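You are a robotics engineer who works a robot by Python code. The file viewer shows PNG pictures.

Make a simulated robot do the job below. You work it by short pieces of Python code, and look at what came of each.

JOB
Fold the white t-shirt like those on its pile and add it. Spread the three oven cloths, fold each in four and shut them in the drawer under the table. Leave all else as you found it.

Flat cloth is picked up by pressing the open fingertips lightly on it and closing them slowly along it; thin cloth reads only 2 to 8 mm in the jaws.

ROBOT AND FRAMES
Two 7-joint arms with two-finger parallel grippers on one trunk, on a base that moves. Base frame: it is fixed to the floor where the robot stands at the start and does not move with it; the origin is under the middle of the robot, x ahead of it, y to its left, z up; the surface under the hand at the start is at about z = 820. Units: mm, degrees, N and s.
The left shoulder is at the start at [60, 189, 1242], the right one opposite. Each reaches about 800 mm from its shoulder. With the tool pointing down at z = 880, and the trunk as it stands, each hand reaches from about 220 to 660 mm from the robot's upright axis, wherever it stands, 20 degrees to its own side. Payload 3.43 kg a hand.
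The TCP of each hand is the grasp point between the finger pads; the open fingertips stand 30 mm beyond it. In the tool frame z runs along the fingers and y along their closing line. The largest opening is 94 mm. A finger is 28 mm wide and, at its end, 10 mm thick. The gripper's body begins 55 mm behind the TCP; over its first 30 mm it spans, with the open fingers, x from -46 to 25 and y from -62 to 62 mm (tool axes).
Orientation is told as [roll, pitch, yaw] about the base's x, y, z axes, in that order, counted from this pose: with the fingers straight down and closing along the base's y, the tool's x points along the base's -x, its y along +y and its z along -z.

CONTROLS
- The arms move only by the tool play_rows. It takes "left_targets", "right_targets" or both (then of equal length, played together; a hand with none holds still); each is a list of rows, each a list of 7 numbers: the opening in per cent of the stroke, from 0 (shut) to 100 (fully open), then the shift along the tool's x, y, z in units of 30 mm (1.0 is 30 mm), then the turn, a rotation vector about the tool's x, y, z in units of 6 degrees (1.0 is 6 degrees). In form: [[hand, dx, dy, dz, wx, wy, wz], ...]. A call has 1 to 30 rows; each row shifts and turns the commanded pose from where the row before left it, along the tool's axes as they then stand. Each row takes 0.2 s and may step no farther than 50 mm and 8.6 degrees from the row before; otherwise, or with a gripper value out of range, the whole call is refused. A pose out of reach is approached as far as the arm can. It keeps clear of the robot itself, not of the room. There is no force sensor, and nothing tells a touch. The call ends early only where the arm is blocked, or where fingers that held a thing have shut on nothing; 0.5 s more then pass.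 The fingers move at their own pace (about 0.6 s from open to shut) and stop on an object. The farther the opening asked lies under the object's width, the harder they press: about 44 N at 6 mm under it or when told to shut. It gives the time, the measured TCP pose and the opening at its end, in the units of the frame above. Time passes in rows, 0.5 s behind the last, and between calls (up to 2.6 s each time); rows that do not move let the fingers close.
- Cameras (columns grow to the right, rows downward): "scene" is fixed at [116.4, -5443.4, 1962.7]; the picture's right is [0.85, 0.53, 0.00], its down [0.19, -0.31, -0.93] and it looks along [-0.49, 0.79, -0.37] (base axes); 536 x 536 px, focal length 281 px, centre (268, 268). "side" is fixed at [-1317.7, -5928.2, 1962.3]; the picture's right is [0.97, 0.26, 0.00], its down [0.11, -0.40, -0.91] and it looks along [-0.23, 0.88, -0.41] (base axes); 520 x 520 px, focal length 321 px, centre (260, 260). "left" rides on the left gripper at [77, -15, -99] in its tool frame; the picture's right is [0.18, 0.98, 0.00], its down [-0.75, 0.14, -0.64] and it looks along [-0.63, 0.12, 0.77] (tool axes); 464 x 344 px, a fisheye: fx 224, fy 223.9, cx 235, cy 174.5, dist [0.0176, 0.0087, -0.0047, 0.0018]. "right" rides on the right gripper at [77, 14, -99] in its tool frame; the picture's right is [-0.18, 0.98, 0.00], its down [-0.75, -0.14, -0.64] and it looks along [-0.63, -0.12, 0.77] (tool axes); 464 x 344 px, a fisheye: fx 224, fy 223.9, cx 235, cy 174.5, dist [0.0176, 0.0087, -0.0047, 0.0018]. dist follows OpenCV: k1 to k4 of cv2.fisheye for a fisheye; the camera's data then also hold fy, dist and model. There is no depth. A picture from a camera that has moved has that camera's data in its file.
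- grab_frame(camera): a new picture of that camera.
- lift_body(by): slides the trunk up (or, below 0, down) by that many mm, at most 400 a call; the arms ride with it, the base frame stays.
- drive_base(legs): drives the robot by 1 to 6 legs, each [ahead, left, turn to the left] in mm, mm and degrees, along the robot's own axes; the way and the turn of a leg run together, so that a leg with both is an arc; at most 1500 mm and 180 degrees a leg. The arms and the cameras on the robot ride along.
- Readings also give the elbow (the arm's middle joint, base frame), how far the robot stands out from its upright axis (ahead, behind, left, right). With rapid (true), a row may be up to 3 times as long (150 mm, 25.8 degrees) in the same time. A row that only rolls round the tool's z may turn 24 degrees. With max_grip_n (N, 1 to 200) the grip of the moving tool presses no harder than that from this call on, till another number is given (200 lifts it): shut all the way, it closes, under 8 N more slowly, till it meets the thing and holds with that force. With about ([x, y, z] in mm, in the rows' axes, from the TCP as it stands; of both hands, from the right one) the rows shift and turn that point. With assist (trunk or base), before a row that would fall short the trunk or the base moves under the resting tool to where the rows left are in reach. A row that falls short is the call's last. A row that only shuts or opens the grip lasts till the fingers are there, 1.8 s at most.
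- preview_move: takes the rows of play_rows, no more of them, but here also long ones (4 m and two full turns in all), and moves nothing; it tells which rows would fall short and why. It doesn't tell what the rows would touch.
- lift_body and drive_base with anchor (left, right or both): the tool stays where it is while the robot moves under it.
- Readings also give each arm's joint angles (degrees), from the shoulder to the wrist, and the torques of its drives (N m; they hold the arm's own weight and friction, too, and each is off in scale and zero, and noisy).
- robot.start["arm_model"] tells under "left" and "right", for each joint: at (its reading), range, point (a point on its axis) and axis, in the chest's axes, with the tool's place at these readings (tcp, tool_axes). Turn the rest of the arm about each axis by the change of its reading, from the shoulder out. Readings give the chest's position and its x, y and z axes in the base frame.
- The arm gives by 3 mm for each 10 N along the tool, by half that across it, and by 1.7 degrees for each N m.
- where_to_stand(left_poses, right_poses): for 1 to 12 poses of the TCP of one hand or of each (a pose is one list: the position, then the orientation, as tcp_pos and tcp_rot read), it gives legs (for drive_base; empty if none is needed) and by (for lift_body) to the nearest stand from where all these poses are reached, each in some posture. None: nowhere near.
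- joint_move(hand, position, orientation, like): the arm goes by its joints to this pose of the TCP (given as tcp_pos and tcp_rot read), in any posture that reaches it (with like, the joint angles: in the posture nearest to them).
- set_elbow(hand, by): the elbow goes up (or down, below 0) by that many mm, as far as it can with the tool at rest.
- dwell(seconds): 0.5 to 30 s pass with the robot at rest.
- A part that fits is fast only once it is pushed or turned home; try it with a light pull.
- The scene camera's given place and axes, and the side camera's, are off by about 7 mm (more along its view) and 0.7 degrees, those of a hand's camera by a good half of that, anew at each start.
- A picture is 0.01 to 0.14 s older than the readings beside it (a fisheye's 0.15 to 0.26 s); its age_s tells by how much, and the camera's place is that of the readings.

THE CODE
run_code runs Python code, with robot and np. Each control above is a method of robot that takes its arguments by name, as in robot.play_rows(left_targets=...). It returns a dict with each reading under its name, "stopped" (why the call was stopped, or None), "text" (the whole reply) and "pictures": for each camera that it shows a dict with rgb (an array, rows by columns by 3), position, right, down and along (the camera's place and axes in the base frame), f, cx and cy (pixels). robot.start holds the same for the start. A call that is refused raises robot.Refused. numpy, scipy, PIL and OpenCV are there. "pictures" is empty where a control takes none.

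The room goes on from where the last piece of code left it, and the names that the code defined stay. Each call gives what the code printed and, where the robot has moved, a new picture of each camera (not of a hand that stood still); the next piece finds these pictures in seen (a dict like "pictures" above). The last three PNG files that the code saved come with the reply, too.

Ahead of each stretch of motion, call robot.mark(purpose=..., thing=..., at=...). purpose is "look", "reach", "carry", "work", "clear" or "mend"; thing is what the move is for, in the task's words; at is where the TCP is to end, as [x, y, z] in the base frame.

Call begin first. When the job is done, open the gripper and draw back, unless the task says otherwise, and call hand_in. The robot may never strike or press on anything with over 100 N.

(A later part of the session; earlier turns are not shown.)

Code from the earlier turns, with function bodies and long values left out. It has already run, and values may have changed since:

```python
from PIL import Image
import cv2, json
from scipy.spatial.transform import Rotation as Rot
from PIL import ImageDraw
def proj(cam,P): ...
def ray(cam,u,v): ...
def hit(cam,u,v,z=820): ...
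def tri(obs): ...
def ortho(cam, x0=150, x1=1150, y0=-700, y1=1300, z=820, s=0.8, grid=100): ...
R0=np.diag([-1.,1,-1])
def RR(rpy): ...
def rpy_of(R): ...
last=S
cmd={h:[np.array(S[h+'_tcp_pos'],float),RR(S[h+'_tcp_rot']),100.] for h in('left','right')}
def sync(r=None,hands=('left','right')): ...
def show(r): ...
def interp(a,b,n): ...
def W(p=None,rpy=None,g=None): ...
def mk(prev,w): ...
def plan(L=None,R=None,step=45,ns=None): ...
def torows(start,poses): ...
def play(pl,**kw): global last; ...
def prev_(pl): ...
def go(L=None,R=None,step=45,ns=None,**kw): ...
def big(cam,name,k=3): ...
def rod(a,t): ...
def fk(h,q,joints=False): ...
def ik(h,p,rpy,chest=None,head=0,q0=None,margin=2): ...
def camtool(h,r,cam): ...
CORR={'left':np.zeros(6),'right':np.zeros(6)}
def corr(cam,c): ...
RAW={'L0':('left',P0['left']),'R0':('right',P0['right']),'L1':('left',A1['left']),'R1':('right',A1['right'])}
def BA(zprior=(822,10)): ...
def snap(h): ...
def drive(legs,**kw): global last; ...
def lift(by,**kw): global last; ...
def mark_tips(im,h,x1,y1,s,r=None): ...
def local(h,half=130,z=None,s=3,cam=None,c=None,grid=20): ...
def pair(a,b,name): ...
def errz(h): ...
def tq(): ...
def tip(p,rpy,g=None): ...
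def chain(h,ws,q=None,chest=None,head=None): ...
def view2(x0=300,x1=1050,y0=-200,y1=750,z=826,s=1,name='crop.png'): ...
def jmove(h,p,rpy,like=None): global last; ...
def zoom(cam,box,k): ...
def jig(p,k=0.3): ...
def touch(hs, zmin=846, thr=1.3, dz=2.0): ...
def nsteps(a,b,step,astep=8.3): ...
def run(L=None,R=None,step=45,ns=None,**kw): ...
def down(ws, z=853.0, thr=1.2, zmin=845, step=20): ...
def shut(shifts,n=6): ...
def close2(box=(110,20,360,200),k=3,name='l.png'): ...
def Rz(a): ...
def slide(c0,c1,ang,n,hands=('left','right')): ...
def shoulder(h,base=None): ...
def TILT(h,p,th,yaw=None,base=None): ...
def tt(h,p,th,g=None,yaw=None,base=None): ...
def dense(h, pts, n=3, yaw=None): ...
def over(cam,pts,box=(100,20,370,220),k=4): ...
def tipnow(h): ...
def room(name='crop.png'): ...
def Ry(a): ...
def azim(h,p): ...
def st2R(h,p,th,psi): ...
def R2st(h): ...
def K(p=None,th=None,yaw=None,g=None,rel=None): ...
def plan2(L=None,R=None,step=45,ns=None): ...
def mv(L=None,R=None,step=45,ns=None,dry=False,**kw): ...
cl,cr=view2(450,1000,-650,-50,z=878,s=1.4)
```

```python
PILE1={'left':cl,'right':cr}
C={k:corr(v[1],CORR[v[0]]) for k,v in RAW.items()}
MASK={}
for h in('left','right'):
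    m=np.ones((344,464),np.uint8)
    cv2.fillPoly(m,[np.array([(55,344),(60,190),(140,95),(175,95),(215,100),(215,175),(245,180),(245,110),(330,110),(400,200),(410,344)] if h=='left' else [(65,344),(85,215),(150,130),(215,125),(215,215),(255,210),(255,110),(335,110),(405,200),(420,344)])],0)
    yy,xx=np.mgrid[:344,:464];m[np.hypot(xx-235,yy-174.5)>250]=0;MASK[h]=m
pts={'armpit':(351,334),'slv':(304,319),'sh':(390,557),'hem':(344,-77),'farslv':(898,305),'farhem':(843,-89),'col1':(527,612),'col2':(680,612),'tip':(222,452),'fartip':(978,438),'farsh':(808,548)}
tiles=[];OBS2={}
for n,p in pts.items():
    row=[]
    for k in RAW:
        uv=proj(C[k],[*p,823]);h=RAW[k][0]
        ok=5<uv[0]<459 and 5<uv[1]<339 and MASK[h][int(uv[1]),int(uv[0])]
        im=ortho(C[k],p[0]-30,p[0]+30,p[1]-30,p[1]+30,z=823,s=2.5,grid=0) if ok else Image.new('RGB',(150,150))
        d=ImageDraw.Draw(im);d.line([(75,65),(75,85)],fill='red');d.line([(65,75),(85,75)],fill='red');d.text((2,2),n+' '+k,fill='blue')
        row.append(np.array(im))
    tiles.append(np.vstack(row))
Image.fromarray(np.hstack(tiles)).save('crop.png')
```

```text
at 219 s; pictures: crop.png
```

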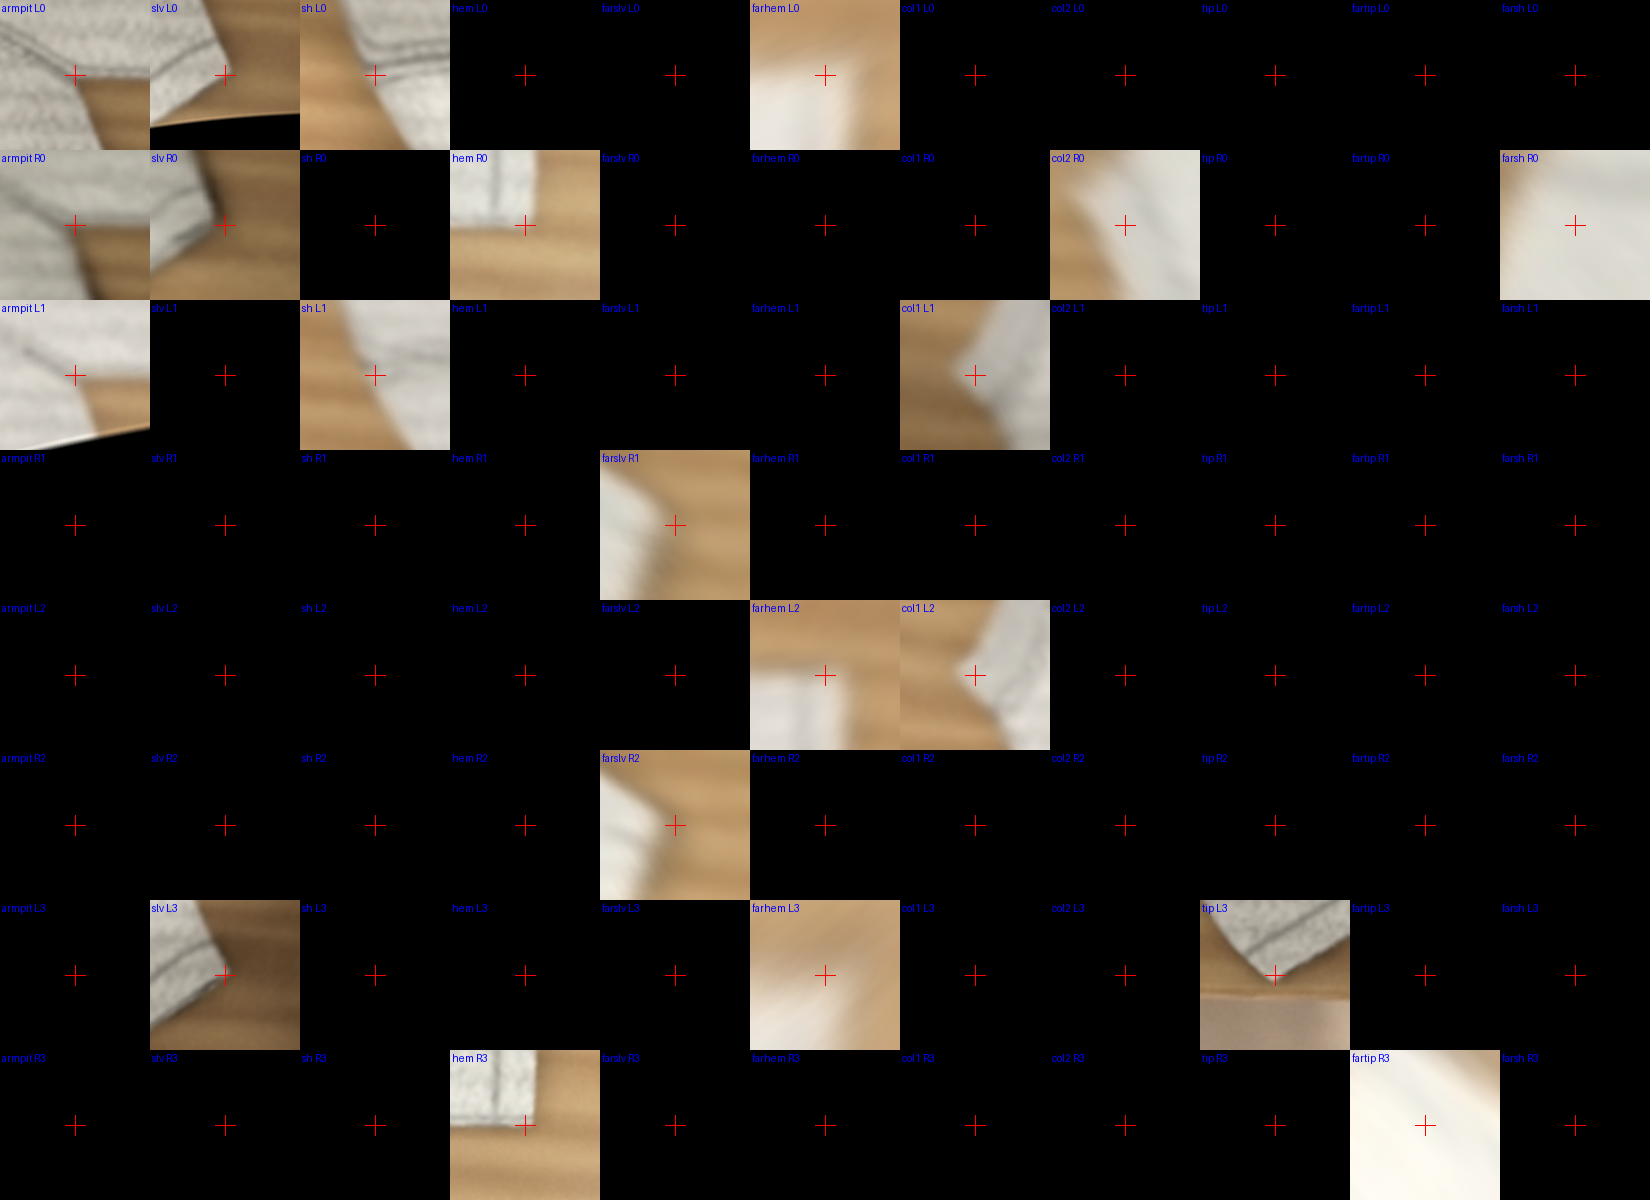

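```python
robot.mark(purpose='work',thing='white t-shirt, square it on the pile',at=[785,-192,885])
drive([[195,10,0]])
mv(L=[K([785,-130,960],0,-90,65),K([785,-135,856])],R=[K([785,-545,960],0,90,65),K([785,-535,856])],step=[45,30])
close2(box=(0,0,464,260),k=2,name='r.png')
cl,cr=snap('left'),snap('right')
pair(ortho(cl,650,950,-350,-50,z=865,s=2.5,grid=20),ortho(cr,650,950,-630,-330,z=865,s=2.5,grid=20),'crop.png')
```

```text
t 222.3 stopped stopped in leg 1: the robot was blocked; the commanded pose is now the measured one base [232.5, -346.3, 0.4] trunk [-809.0, 181.0]
  left [677.1, -111.3, 1129.7] [2.9, -3.9, -30.0] gap 56.2 err [0. 0. 0.] q [6.8, 13.2, 20.4, 102.1, -0.1, 39.3, -36.8]
  right [718.1, -336.4, 1124.1] [1.9, -4.5, 0.0] gap 93.9 err [0. 0. 0.] q [-25.3, 25.9, 21.5, 78.9, -0.3, 48.6, 25.6]
t: 222.3
left_tcp_pos: [677.1, -111.3, 1129.7]
left_tcp_rot: [2.9, -3.9, -30.0]
left_finger_gap: 56.2
left_joint angles: [6.8, 13.2, 20.4, 102.1, -0.1, 39.3, -36.8]
left_joint torques: [0.0, -11.96, -8.88, -3.76, 0.05, -0.21, -0.09]
left_elbow: [444.0, -139.9, 1505.1]
right_tcp_pos: [718.1, -336.4, 1124.1]
right_tcp_rot: [1.9, -4.5, 0.0]
right_finger_gap: 93.9
right_joint angles: [-25.3, 25.9, 21.5, 78.9, -0.3, 48.6, 25.6]
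right_joint torques: [-0.27, -13.46, -8.94, -4.97, -0.03, -0.08, 0.06]
ri
15 rows: every row is in reach
t 226.4 stopped None base [232.6, -346.3, 0.4] trunk [-809.0, 181.0]
  left [785.0, -134.5, 886.1] [0.0, -0.1, -89.9] gap 62.1 err [0.  0.5 0.1] q [2.7, 64.1, 18.5, 61.9, 0.1, 35.4, -92.9]
  right [785.7, -534.6, 886.2] [0.0, 0.0, 89.8] gap 61.4 err [0.7 0.4 0.2] q [-0.1, 61.7, 23.9, 57.9, 0.0, 36.3, -89.6]
at 226 s; pictures: scene, right, left, side, r.png, crop.png
```

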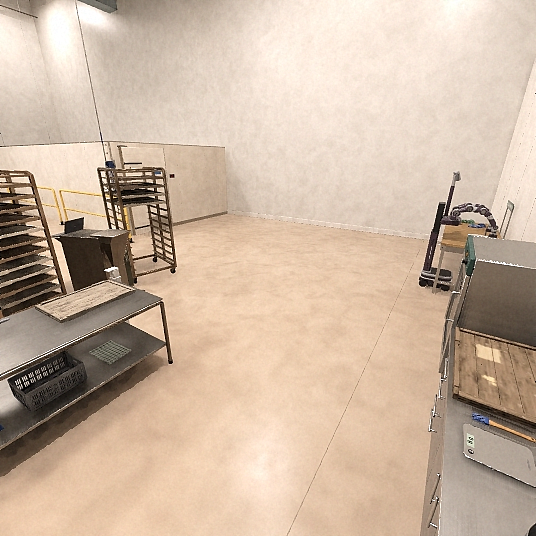

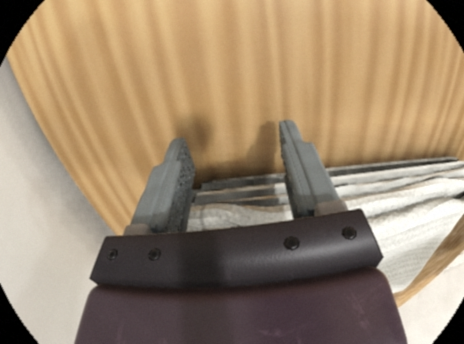

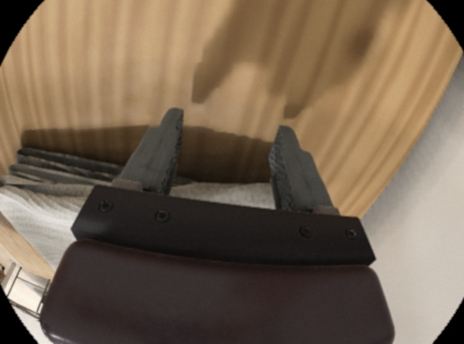

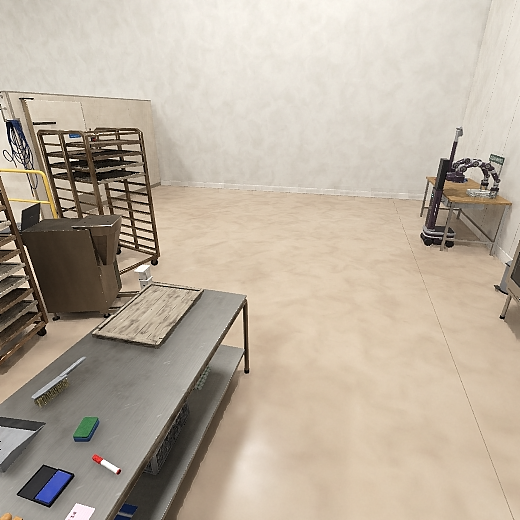

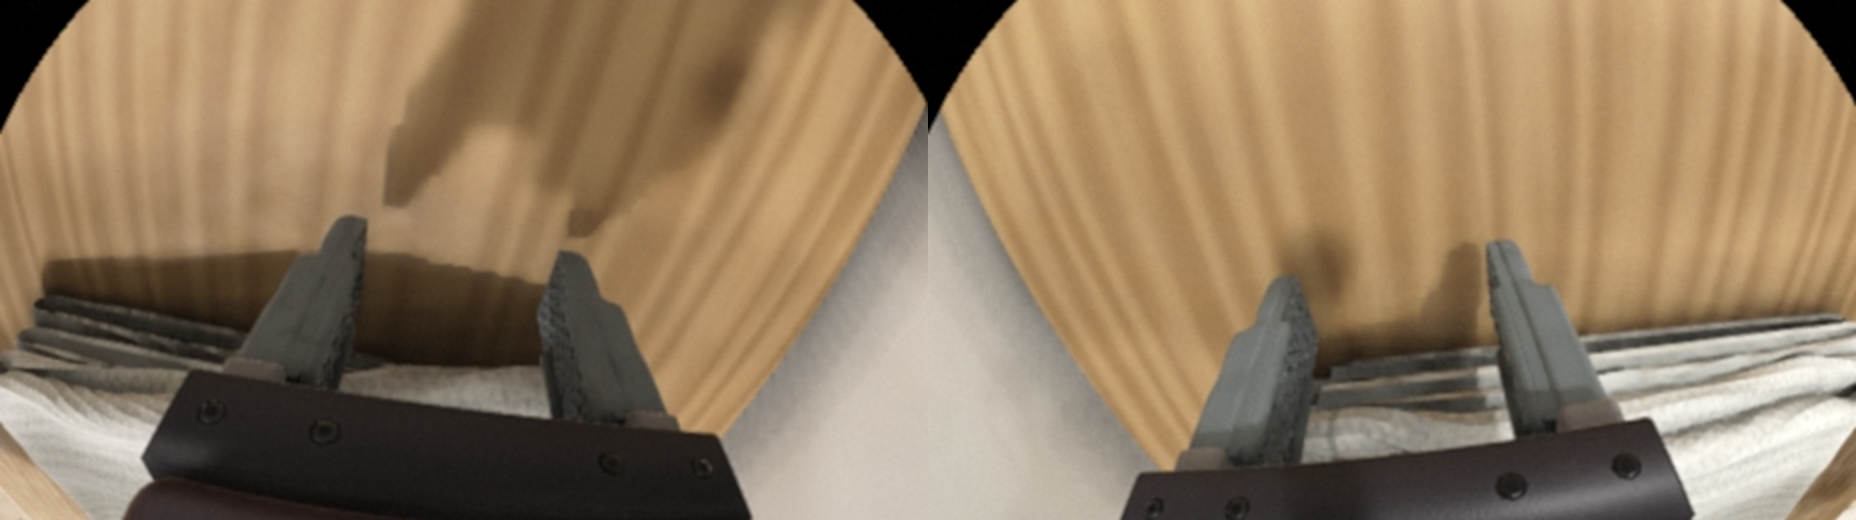

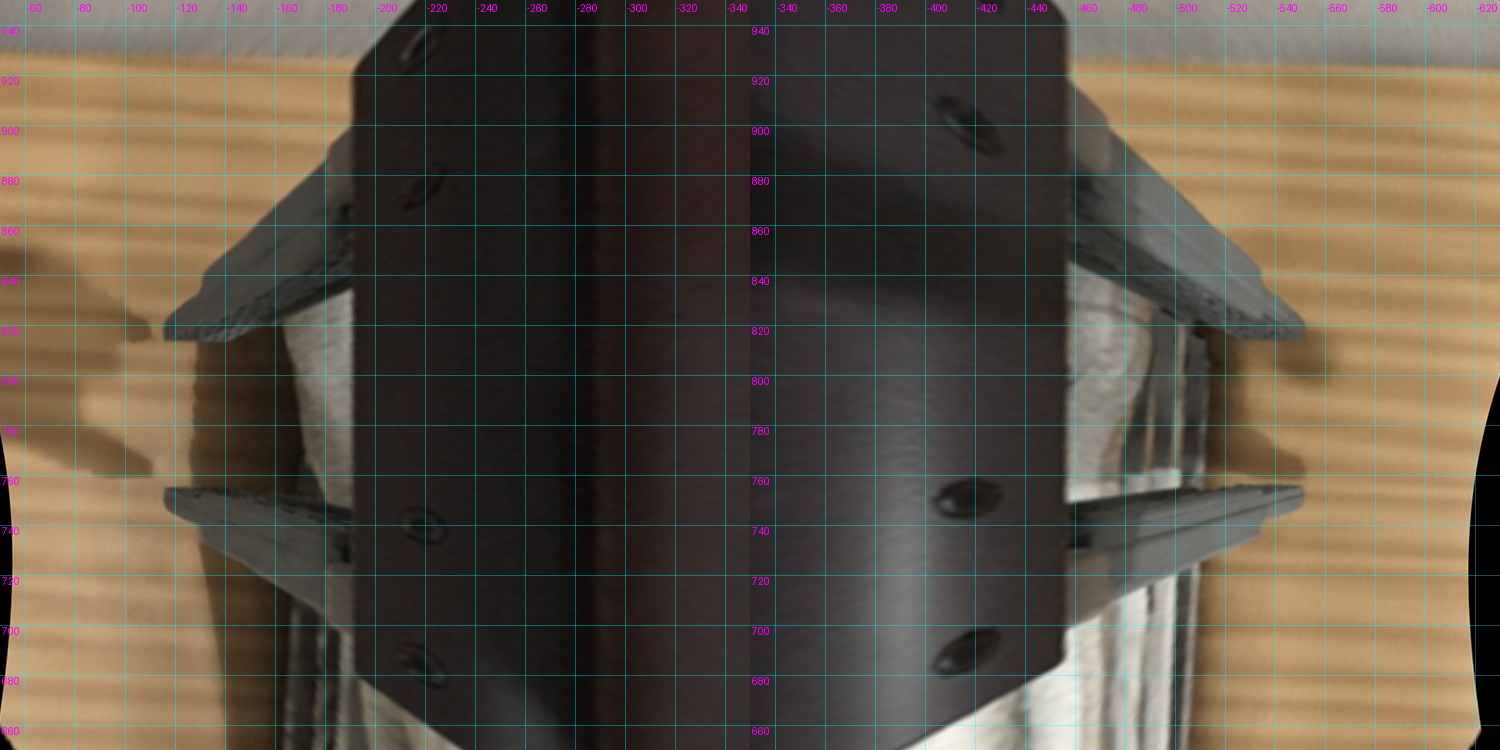

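```python
def drive(legs,**kw):
    global last
    r=robot.drive_base(legs=legs,**kw);last=r;sync(r);show(r)
    if r['stopped']: raise RuntimeError(r['stopped'])
    return r
mv(L=[K([787,-140,863]),K([787,-193,863]),K([787,-170,868])],R=[K([785,-525,863]),K([785,-504,863]),K([785,-525,868])],step=[10,9,15])
robot.mark(purpose='clear',thing='white t-shirt',at=[560,-330,1130])
mv(L=[K([770,-150,960]),K([640,-100,1080],5,-30,60)],R=[K([770,-535,960]),K([620,-360,1100],5,20,100)],step=45)
drive([[-90,0,0]])
cl,cr=view2(450,1000,-650,-50,z=885,s=1.4);close2(box=(0,0,464,260),k=2)
```

```text
10 rows: every row is in reach
t 229.0 stopped None base [232.6, -346.3, 0.4] trunk [-809.0, 181.0]
  left [787.7, -169.2, 898.1] [-0.1, 0.0, -89.9] gap 59.2 err [0.7 0.8 0.1] q [-1.4, 62.7, 18.2, 62.2, 0.0, 36.8, -88.7]
  right [785.8, -524.9, 898.7] [0.0, 0.0, 89.9] gap 61.4 err [0.8 0.1 0.7] q [-1.2, 59.7, 24.0, 59.2, 0.0, 36.9, -88.5]
12 rows: every row is in reach
t 232.6 stopped None base [232.6, -346.3, 0.4] trunk [-809.0, 181.0]
  left [636.4, -100.6, 1110.6] [3.3, -4.0, -30.0] gap 56.2 err [-1.  -0.2  0.7] q [9.4, 7.5, 25.7, 109.2, 0.0, 32.4, -39.5]
  right [616.7, -360.8, 1130.5] [0.8, -4.9, 19.8] gap 94.0 err [-1.   0.4  0.6] q [-28.4, 5.9, 29.0, 101.1, 0.1, 39.1, 8.7]
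t 234.3 stopped None base [138.5, -348.5, 0.1] trunk [-809.0, 181.0]
  left [544.4, -100.8, 1110.4] [3.3, -4.0, -30.1] gap 56.2 err [0. 0. 0.] q [9.4, 7.5, 25.7, 109.2, 0.0, 32.4, -39.5]
  right [524.5, -361.8, 1130.6] [0.8, -4.9, 19.7] gap 94.0 err [0. 0. 0.] q [-28.4, 5.9, 29.0, 101.1, 0.0, 39.1, 8.7]
at 234 s; pictures: scene, right, left, side, crop.png, l.png
```

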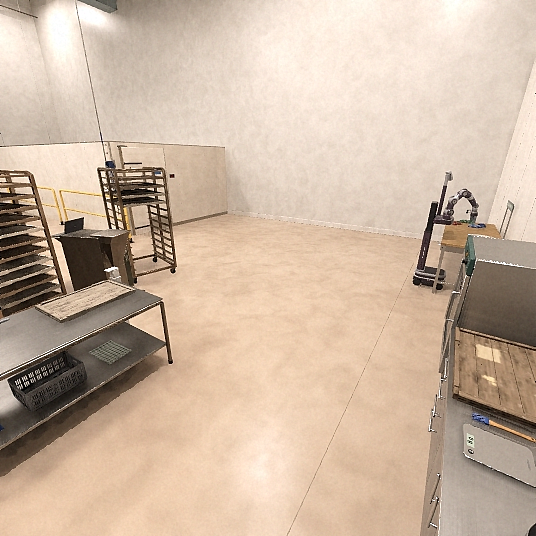

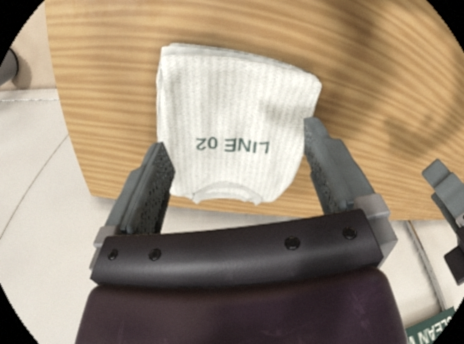

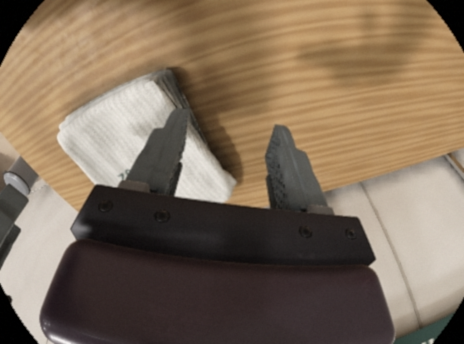

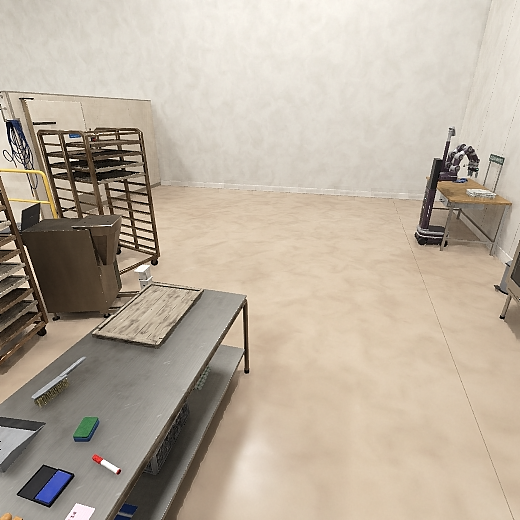

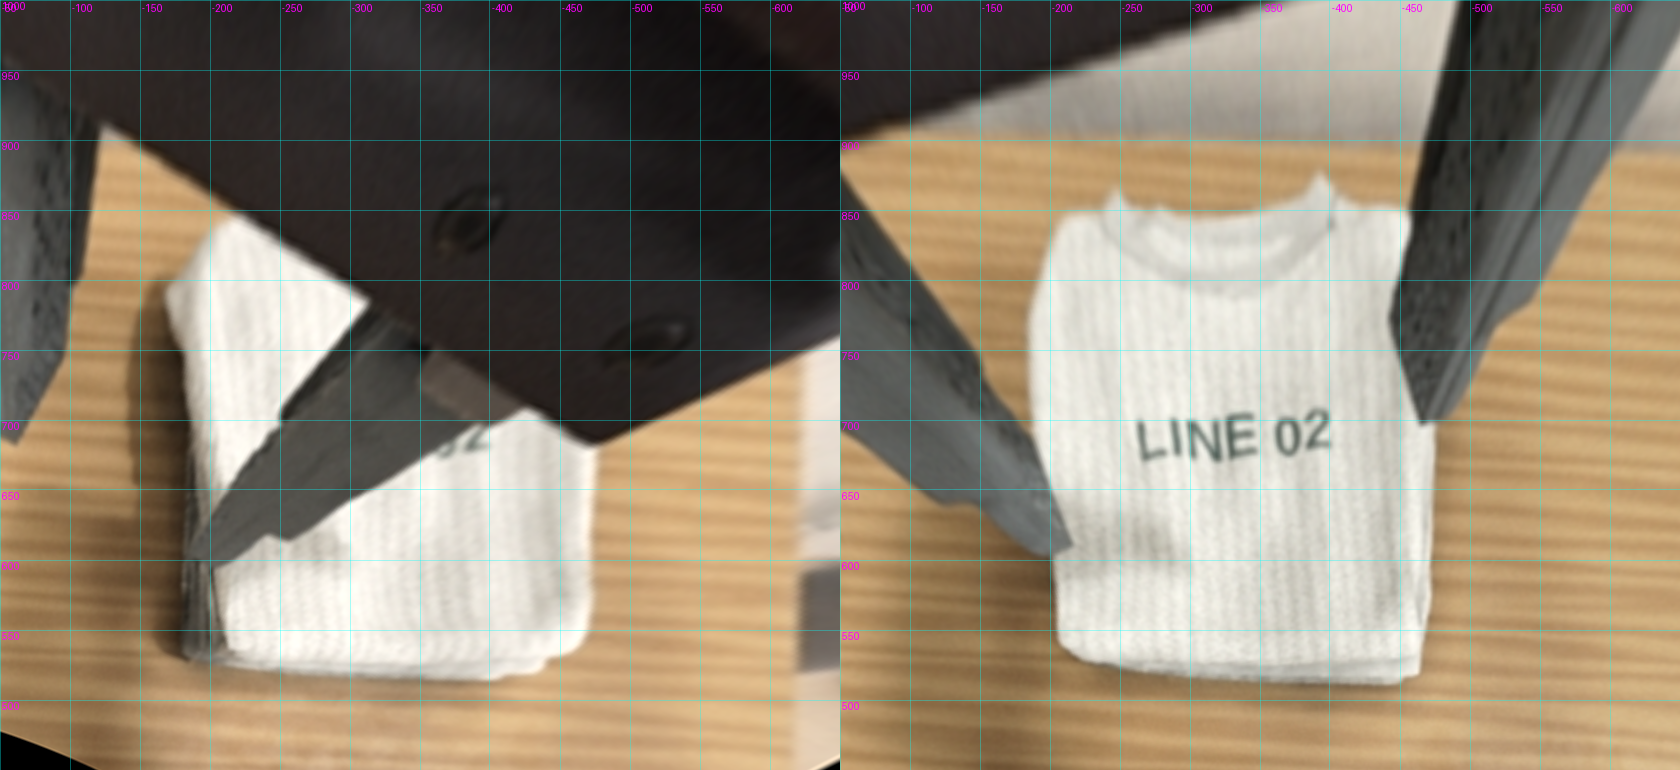

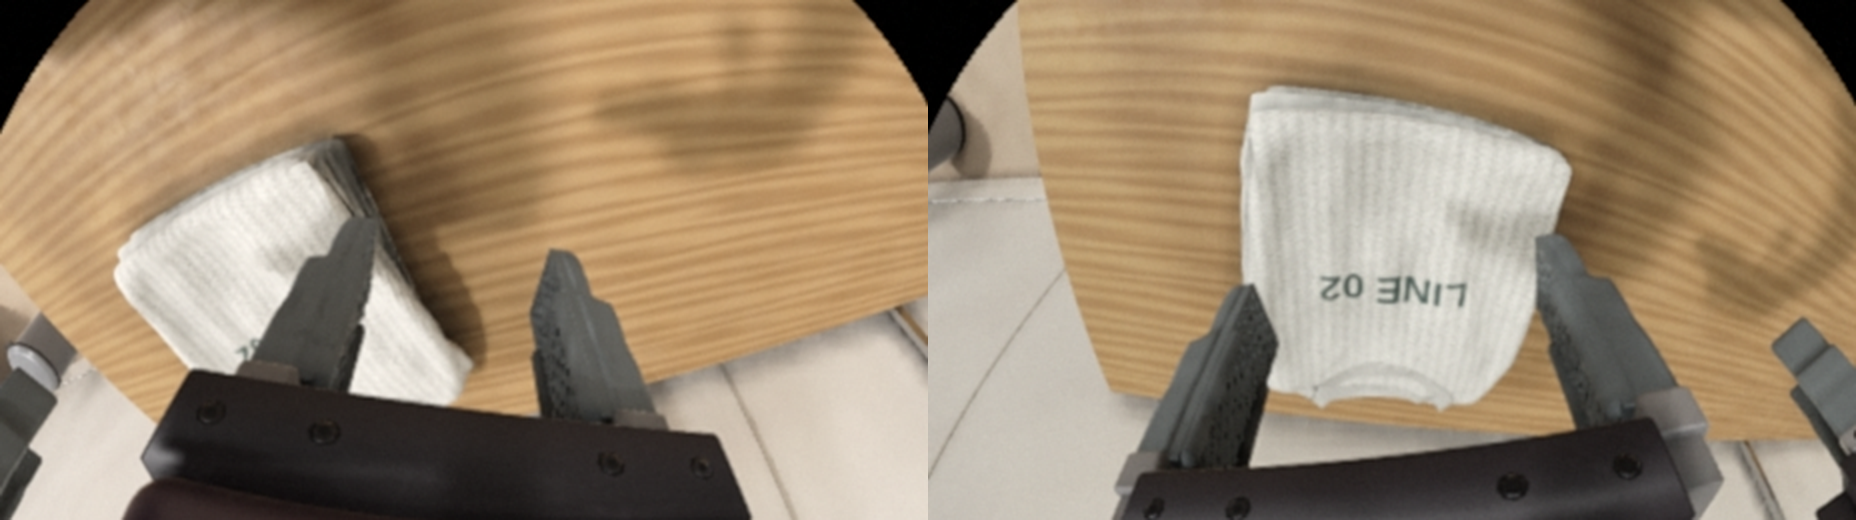

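```python
PILE2={'left':cl,'right':cr}
robot.mark(purpose='reach',thing='oven cloths',at=[400,850,1050])
drive([[-90,1130,0]])
mv(L=[K([400,1060,1060],0,-10,100)],R=[K([400,800,1040],0,10,100)])
cl,cr=view2(200,1000,550,1350,z=840,s=1.1);big(cl,'l.png');big(cr,'r.png')
```

```text
t 240.2 stopped None base [32.0, 759.9, 1.8] trunk [-809.0, 181.0]
  left [428.4, 1017.9, 1110.4] [3.3, -3.9, -28.4] gap 56.2 err [0. 0. 0.] q [9.4, 7.5, 25.7, 109.2, 0.0, 32.4, -39.5]
  right [415.9, 757.0, 1130.5] [0.8, -4.9, 21.4] gap 94.0 err [0. 0. 0.] q [-28.4, 5.9, 29.0, 101.1, 0.0, 39.1, 8.7]
3 rows: every row is in reach
t 241.9 stopped None base [32.0, 759.8, 1.8] trunk [-809.0, 181.0]
  left [400.4, 1062.2, 1088.6] [0.0, 0.0, -10.0] gap 94.0 err [ 0.4  2.2 -1.4] q [17.7, 10.2, 26.8, 108.9, -0.1, 34.0, -29.4]
  right [401.3, 801.3, 1070.0] [0.1, 0.1, 10.3] gap 94.0 err [1.3 1.3 0. ] q [-35.1, 16.8, 31.0, 94.9, 0.1, 37.2, 26.5]
at 242 s; pictures: scene, right, left, side, crop.png, l.png, r.png
```

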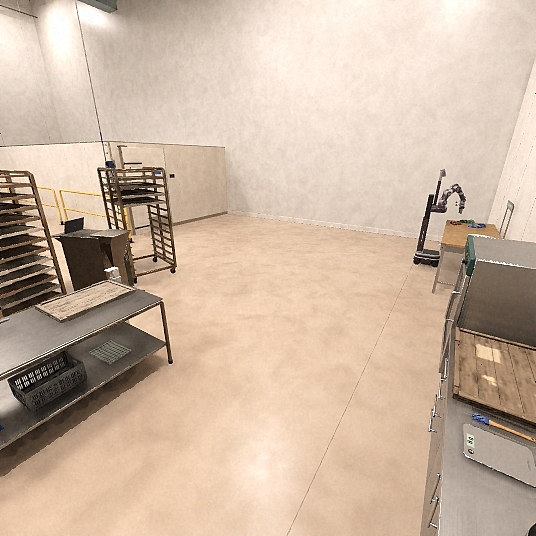

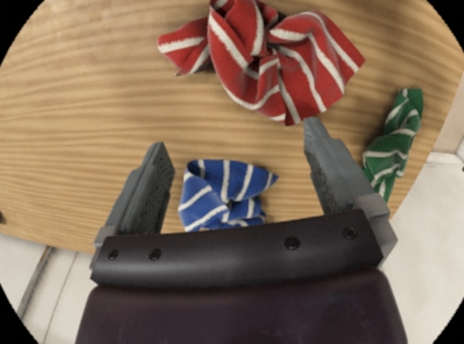

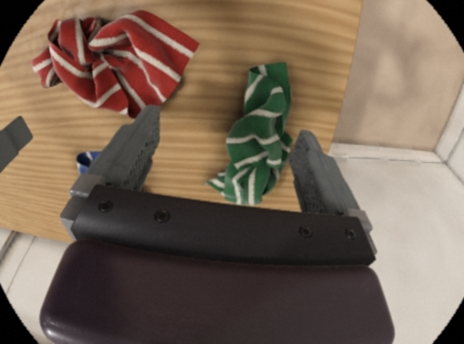

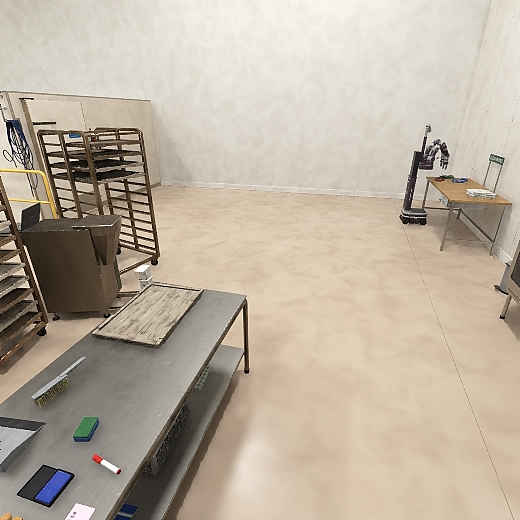

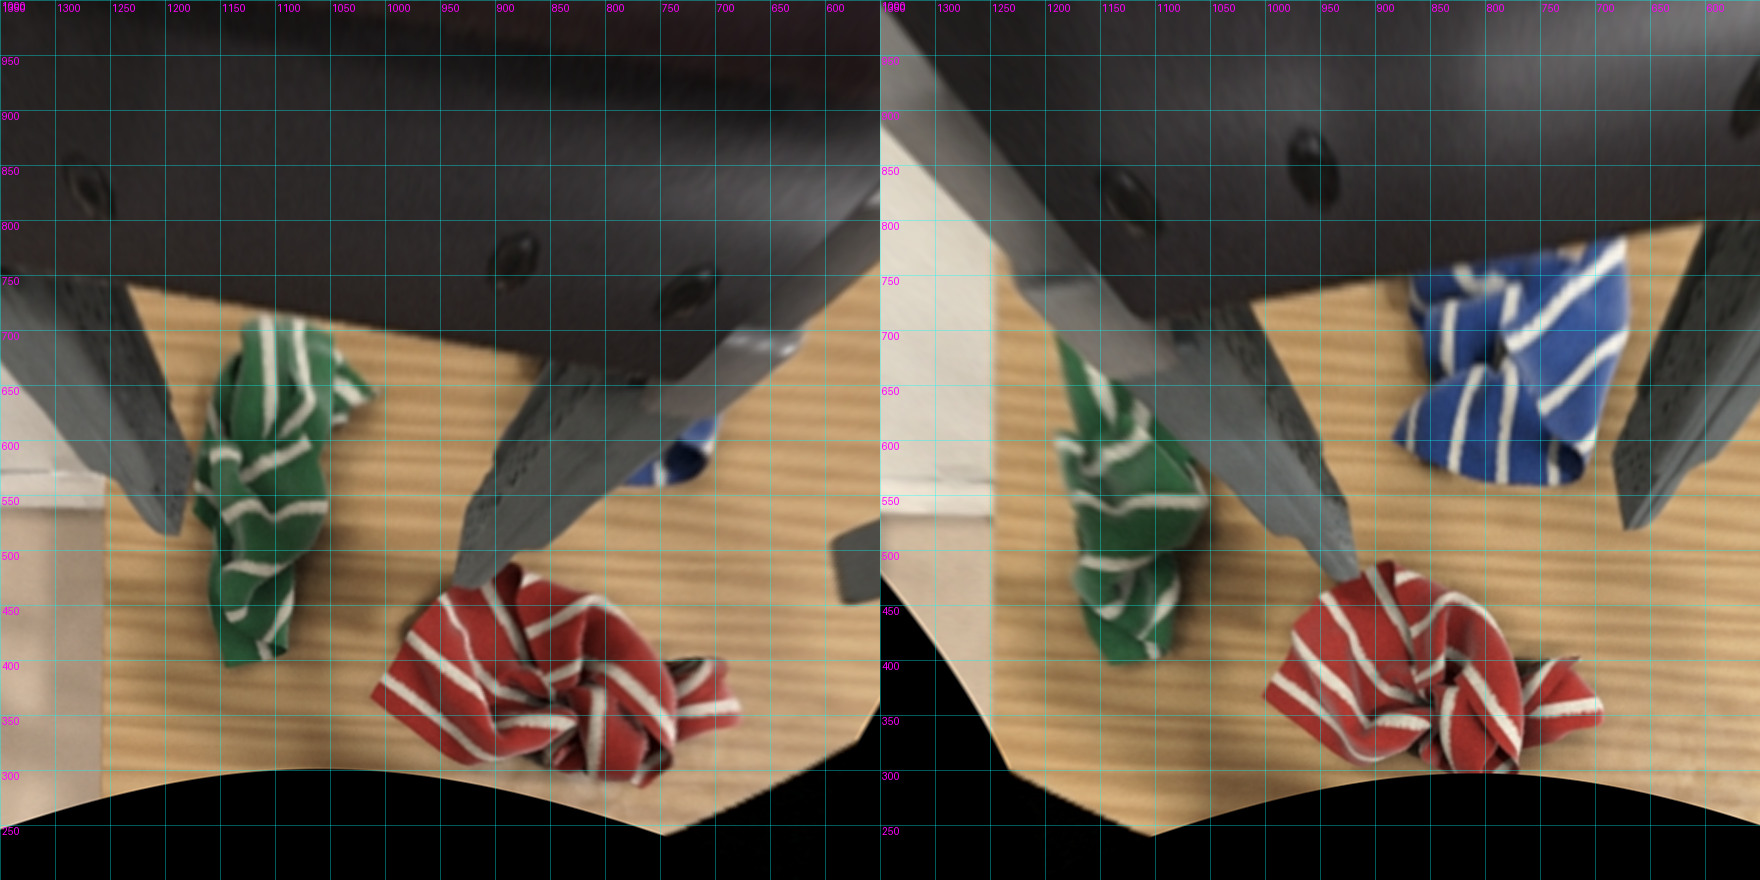

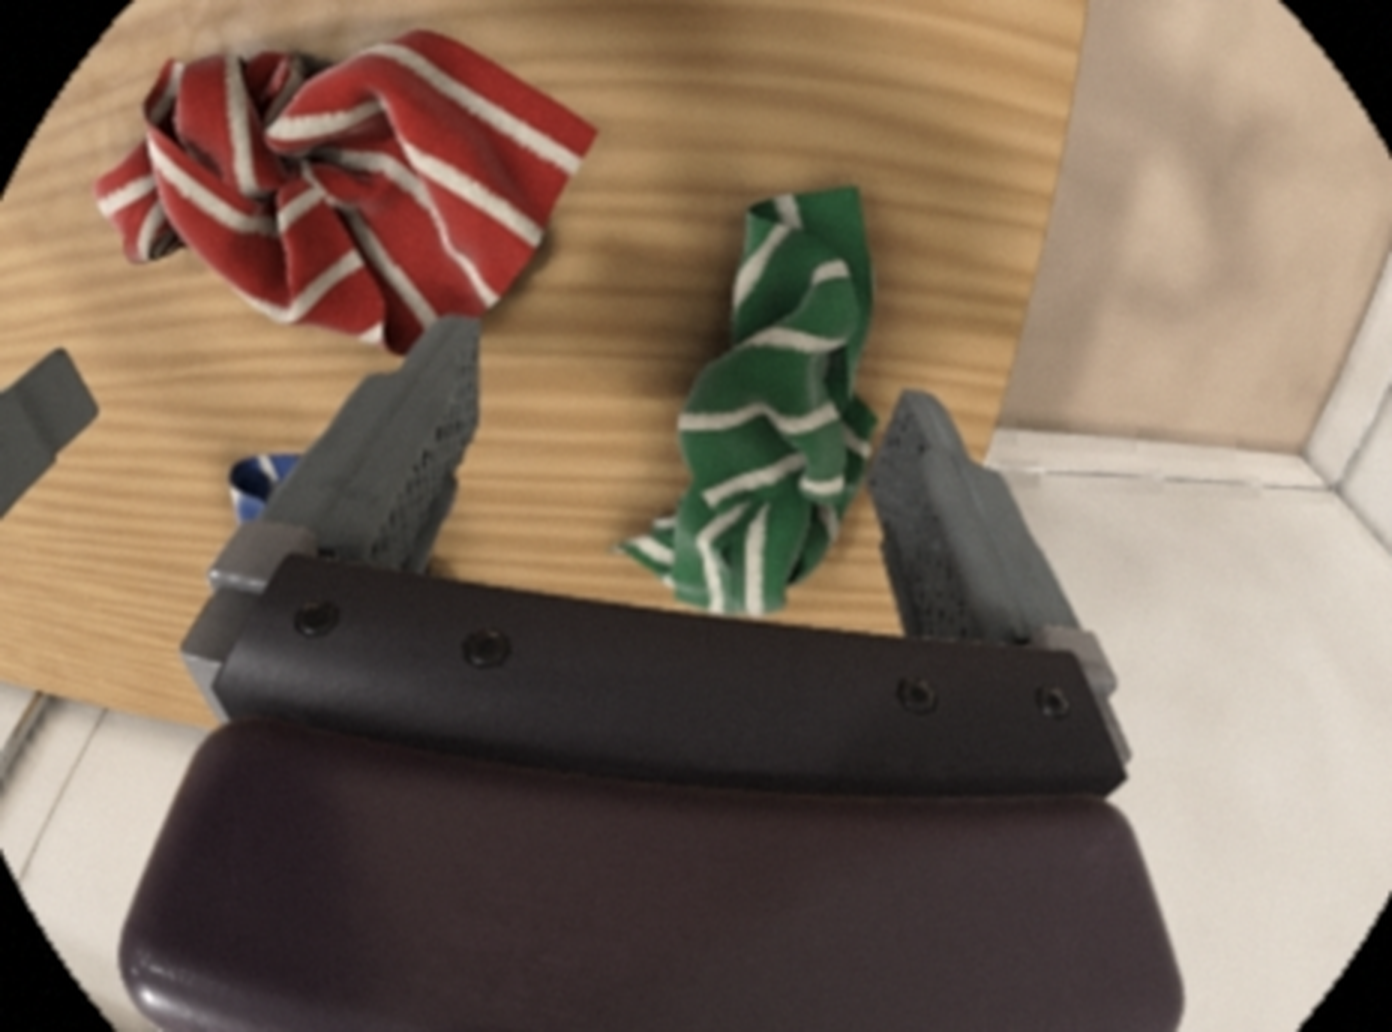

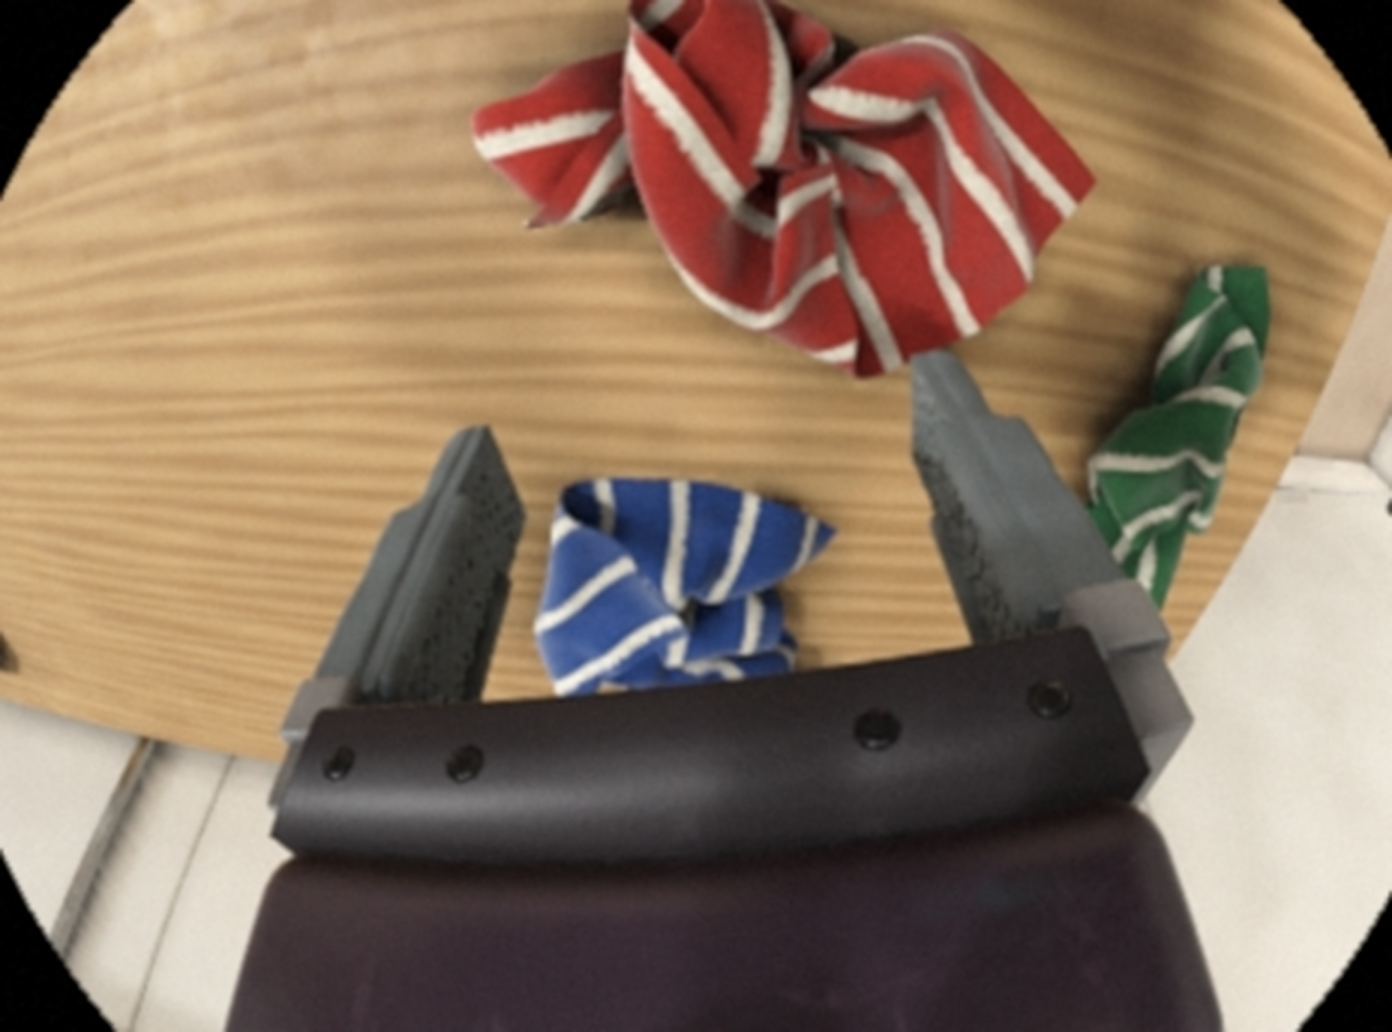

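```python
CL0={'left':cl,'right':cr}
robot.mark(purpose='reach',thing='red oven cloth, corner',at=[372,980,856])
mv(L=[K([371,981,885],0,10,34)],R=[K([400,640,1060],0,30,60)])
pair(local('left',90,826,4),zoom(snap('left'),(120,40,350,220),4),'crop.png')
```

```text
5 rows: every row is in reach
t 243.4 stopped None base [32.0, 759.8, 1.8] trunk [-809.0, 181.0]
  left [370.9, 982.1, 914.6] [0.0, 0.1, 9.8] gap 32.0 err [-0.1  1.1 -0.4] q [4.5, 29.4, 43.5, 104.7, 0.4, 2.5, 3.1]
  right [399.8, 641.0, 1089.8] [0.0, -0.1, 29.7] gap 56.0 err [-0.2  1.  -0.2] q [-10.8, 2.7, 34.0, 109.9, 0.1, 33.2, -17.2]
at 243 s; pictures: scene, right, left, side, crop.png
```

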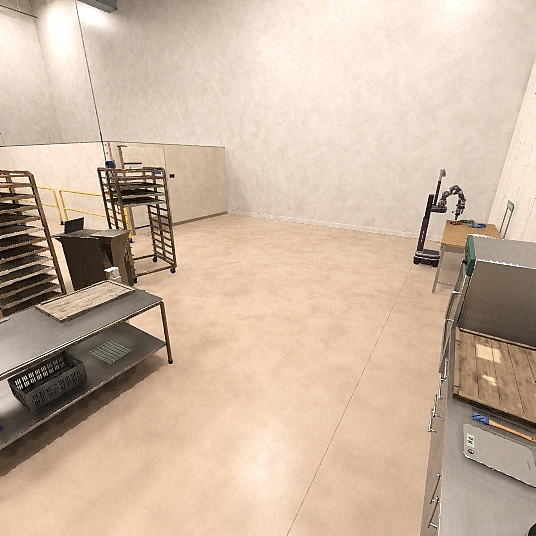

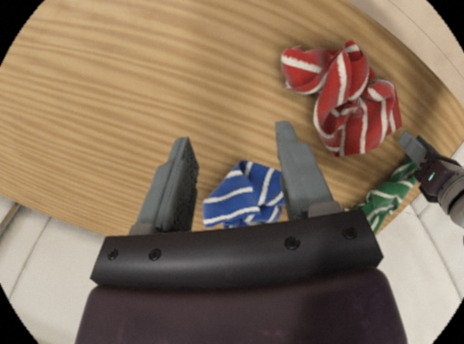

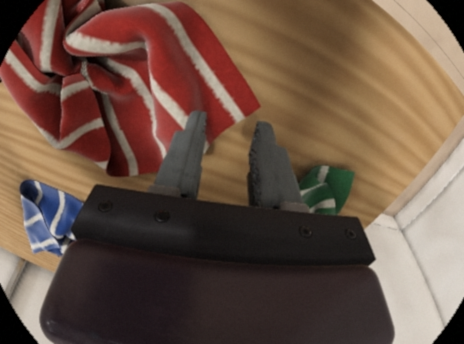

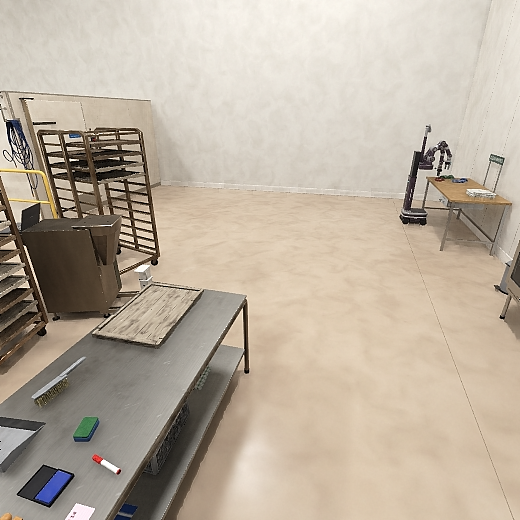

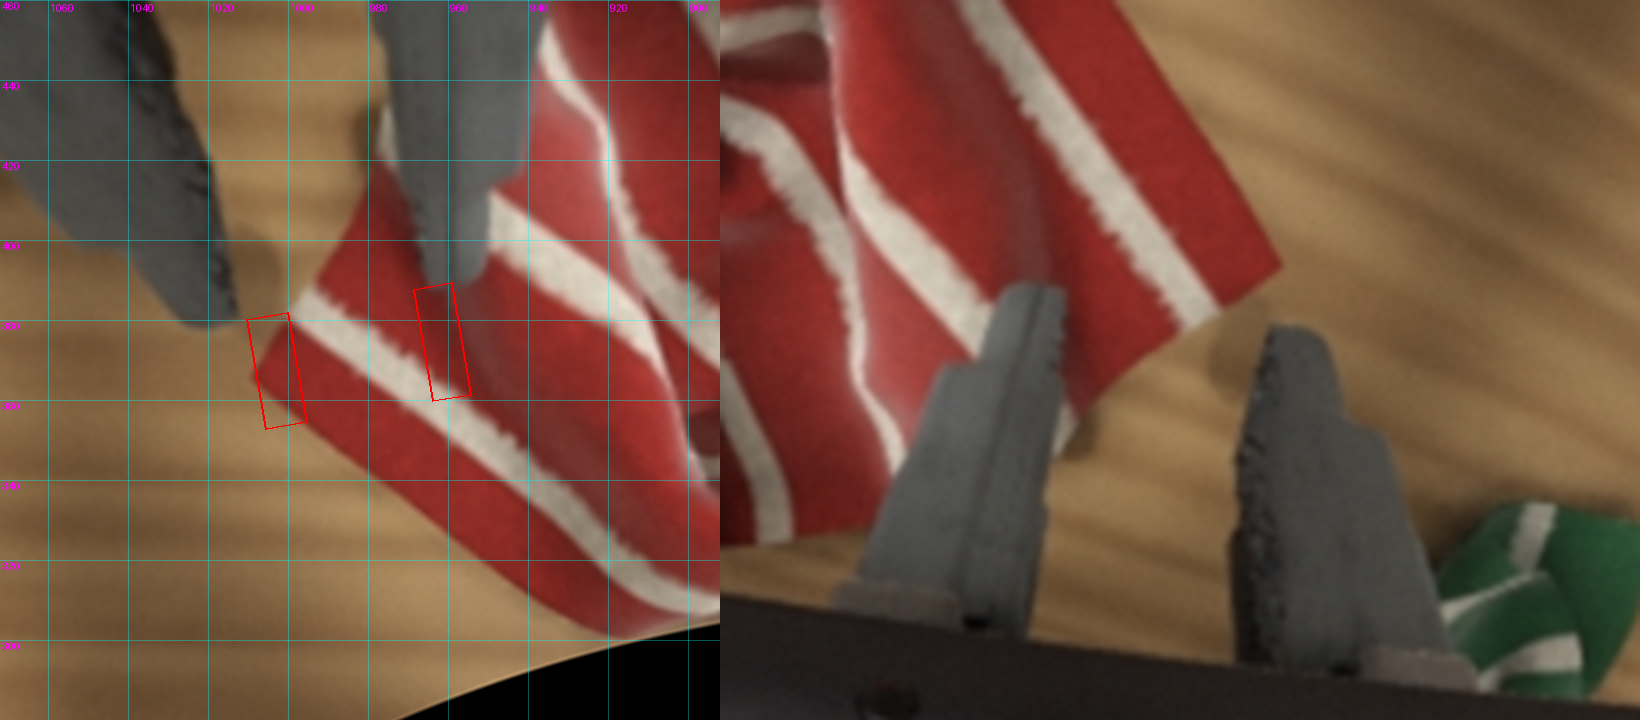

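```python
cl,cr=snap('left'),snap('right')
def up(im,k): 
    im=Image.fromarray(im) if isinstance(im,np.ndarray) else im
    return im.resize((int(im.width*k),int(im.height*k)),Image.BICUBIC)
pair(up(cl['rgb'],2),up(cr['rgb'],2),'a.png')
a=ortho(CL0[0] if isinstance(CL0,(list,tuple)) else CL0['left'],200,1000,550,1280,z=835,s=1.2,grid=50)
b=ortho(CL0[1] if isinstance(CL0,(list,tuple)) else CL0['right'],200,1000,550,1280,z=835,s=1.2,grid=50)
pair(a,b,'b.png')
room()
```

```text
at 243 s; pictures: a.png, b.png, crop.png
```

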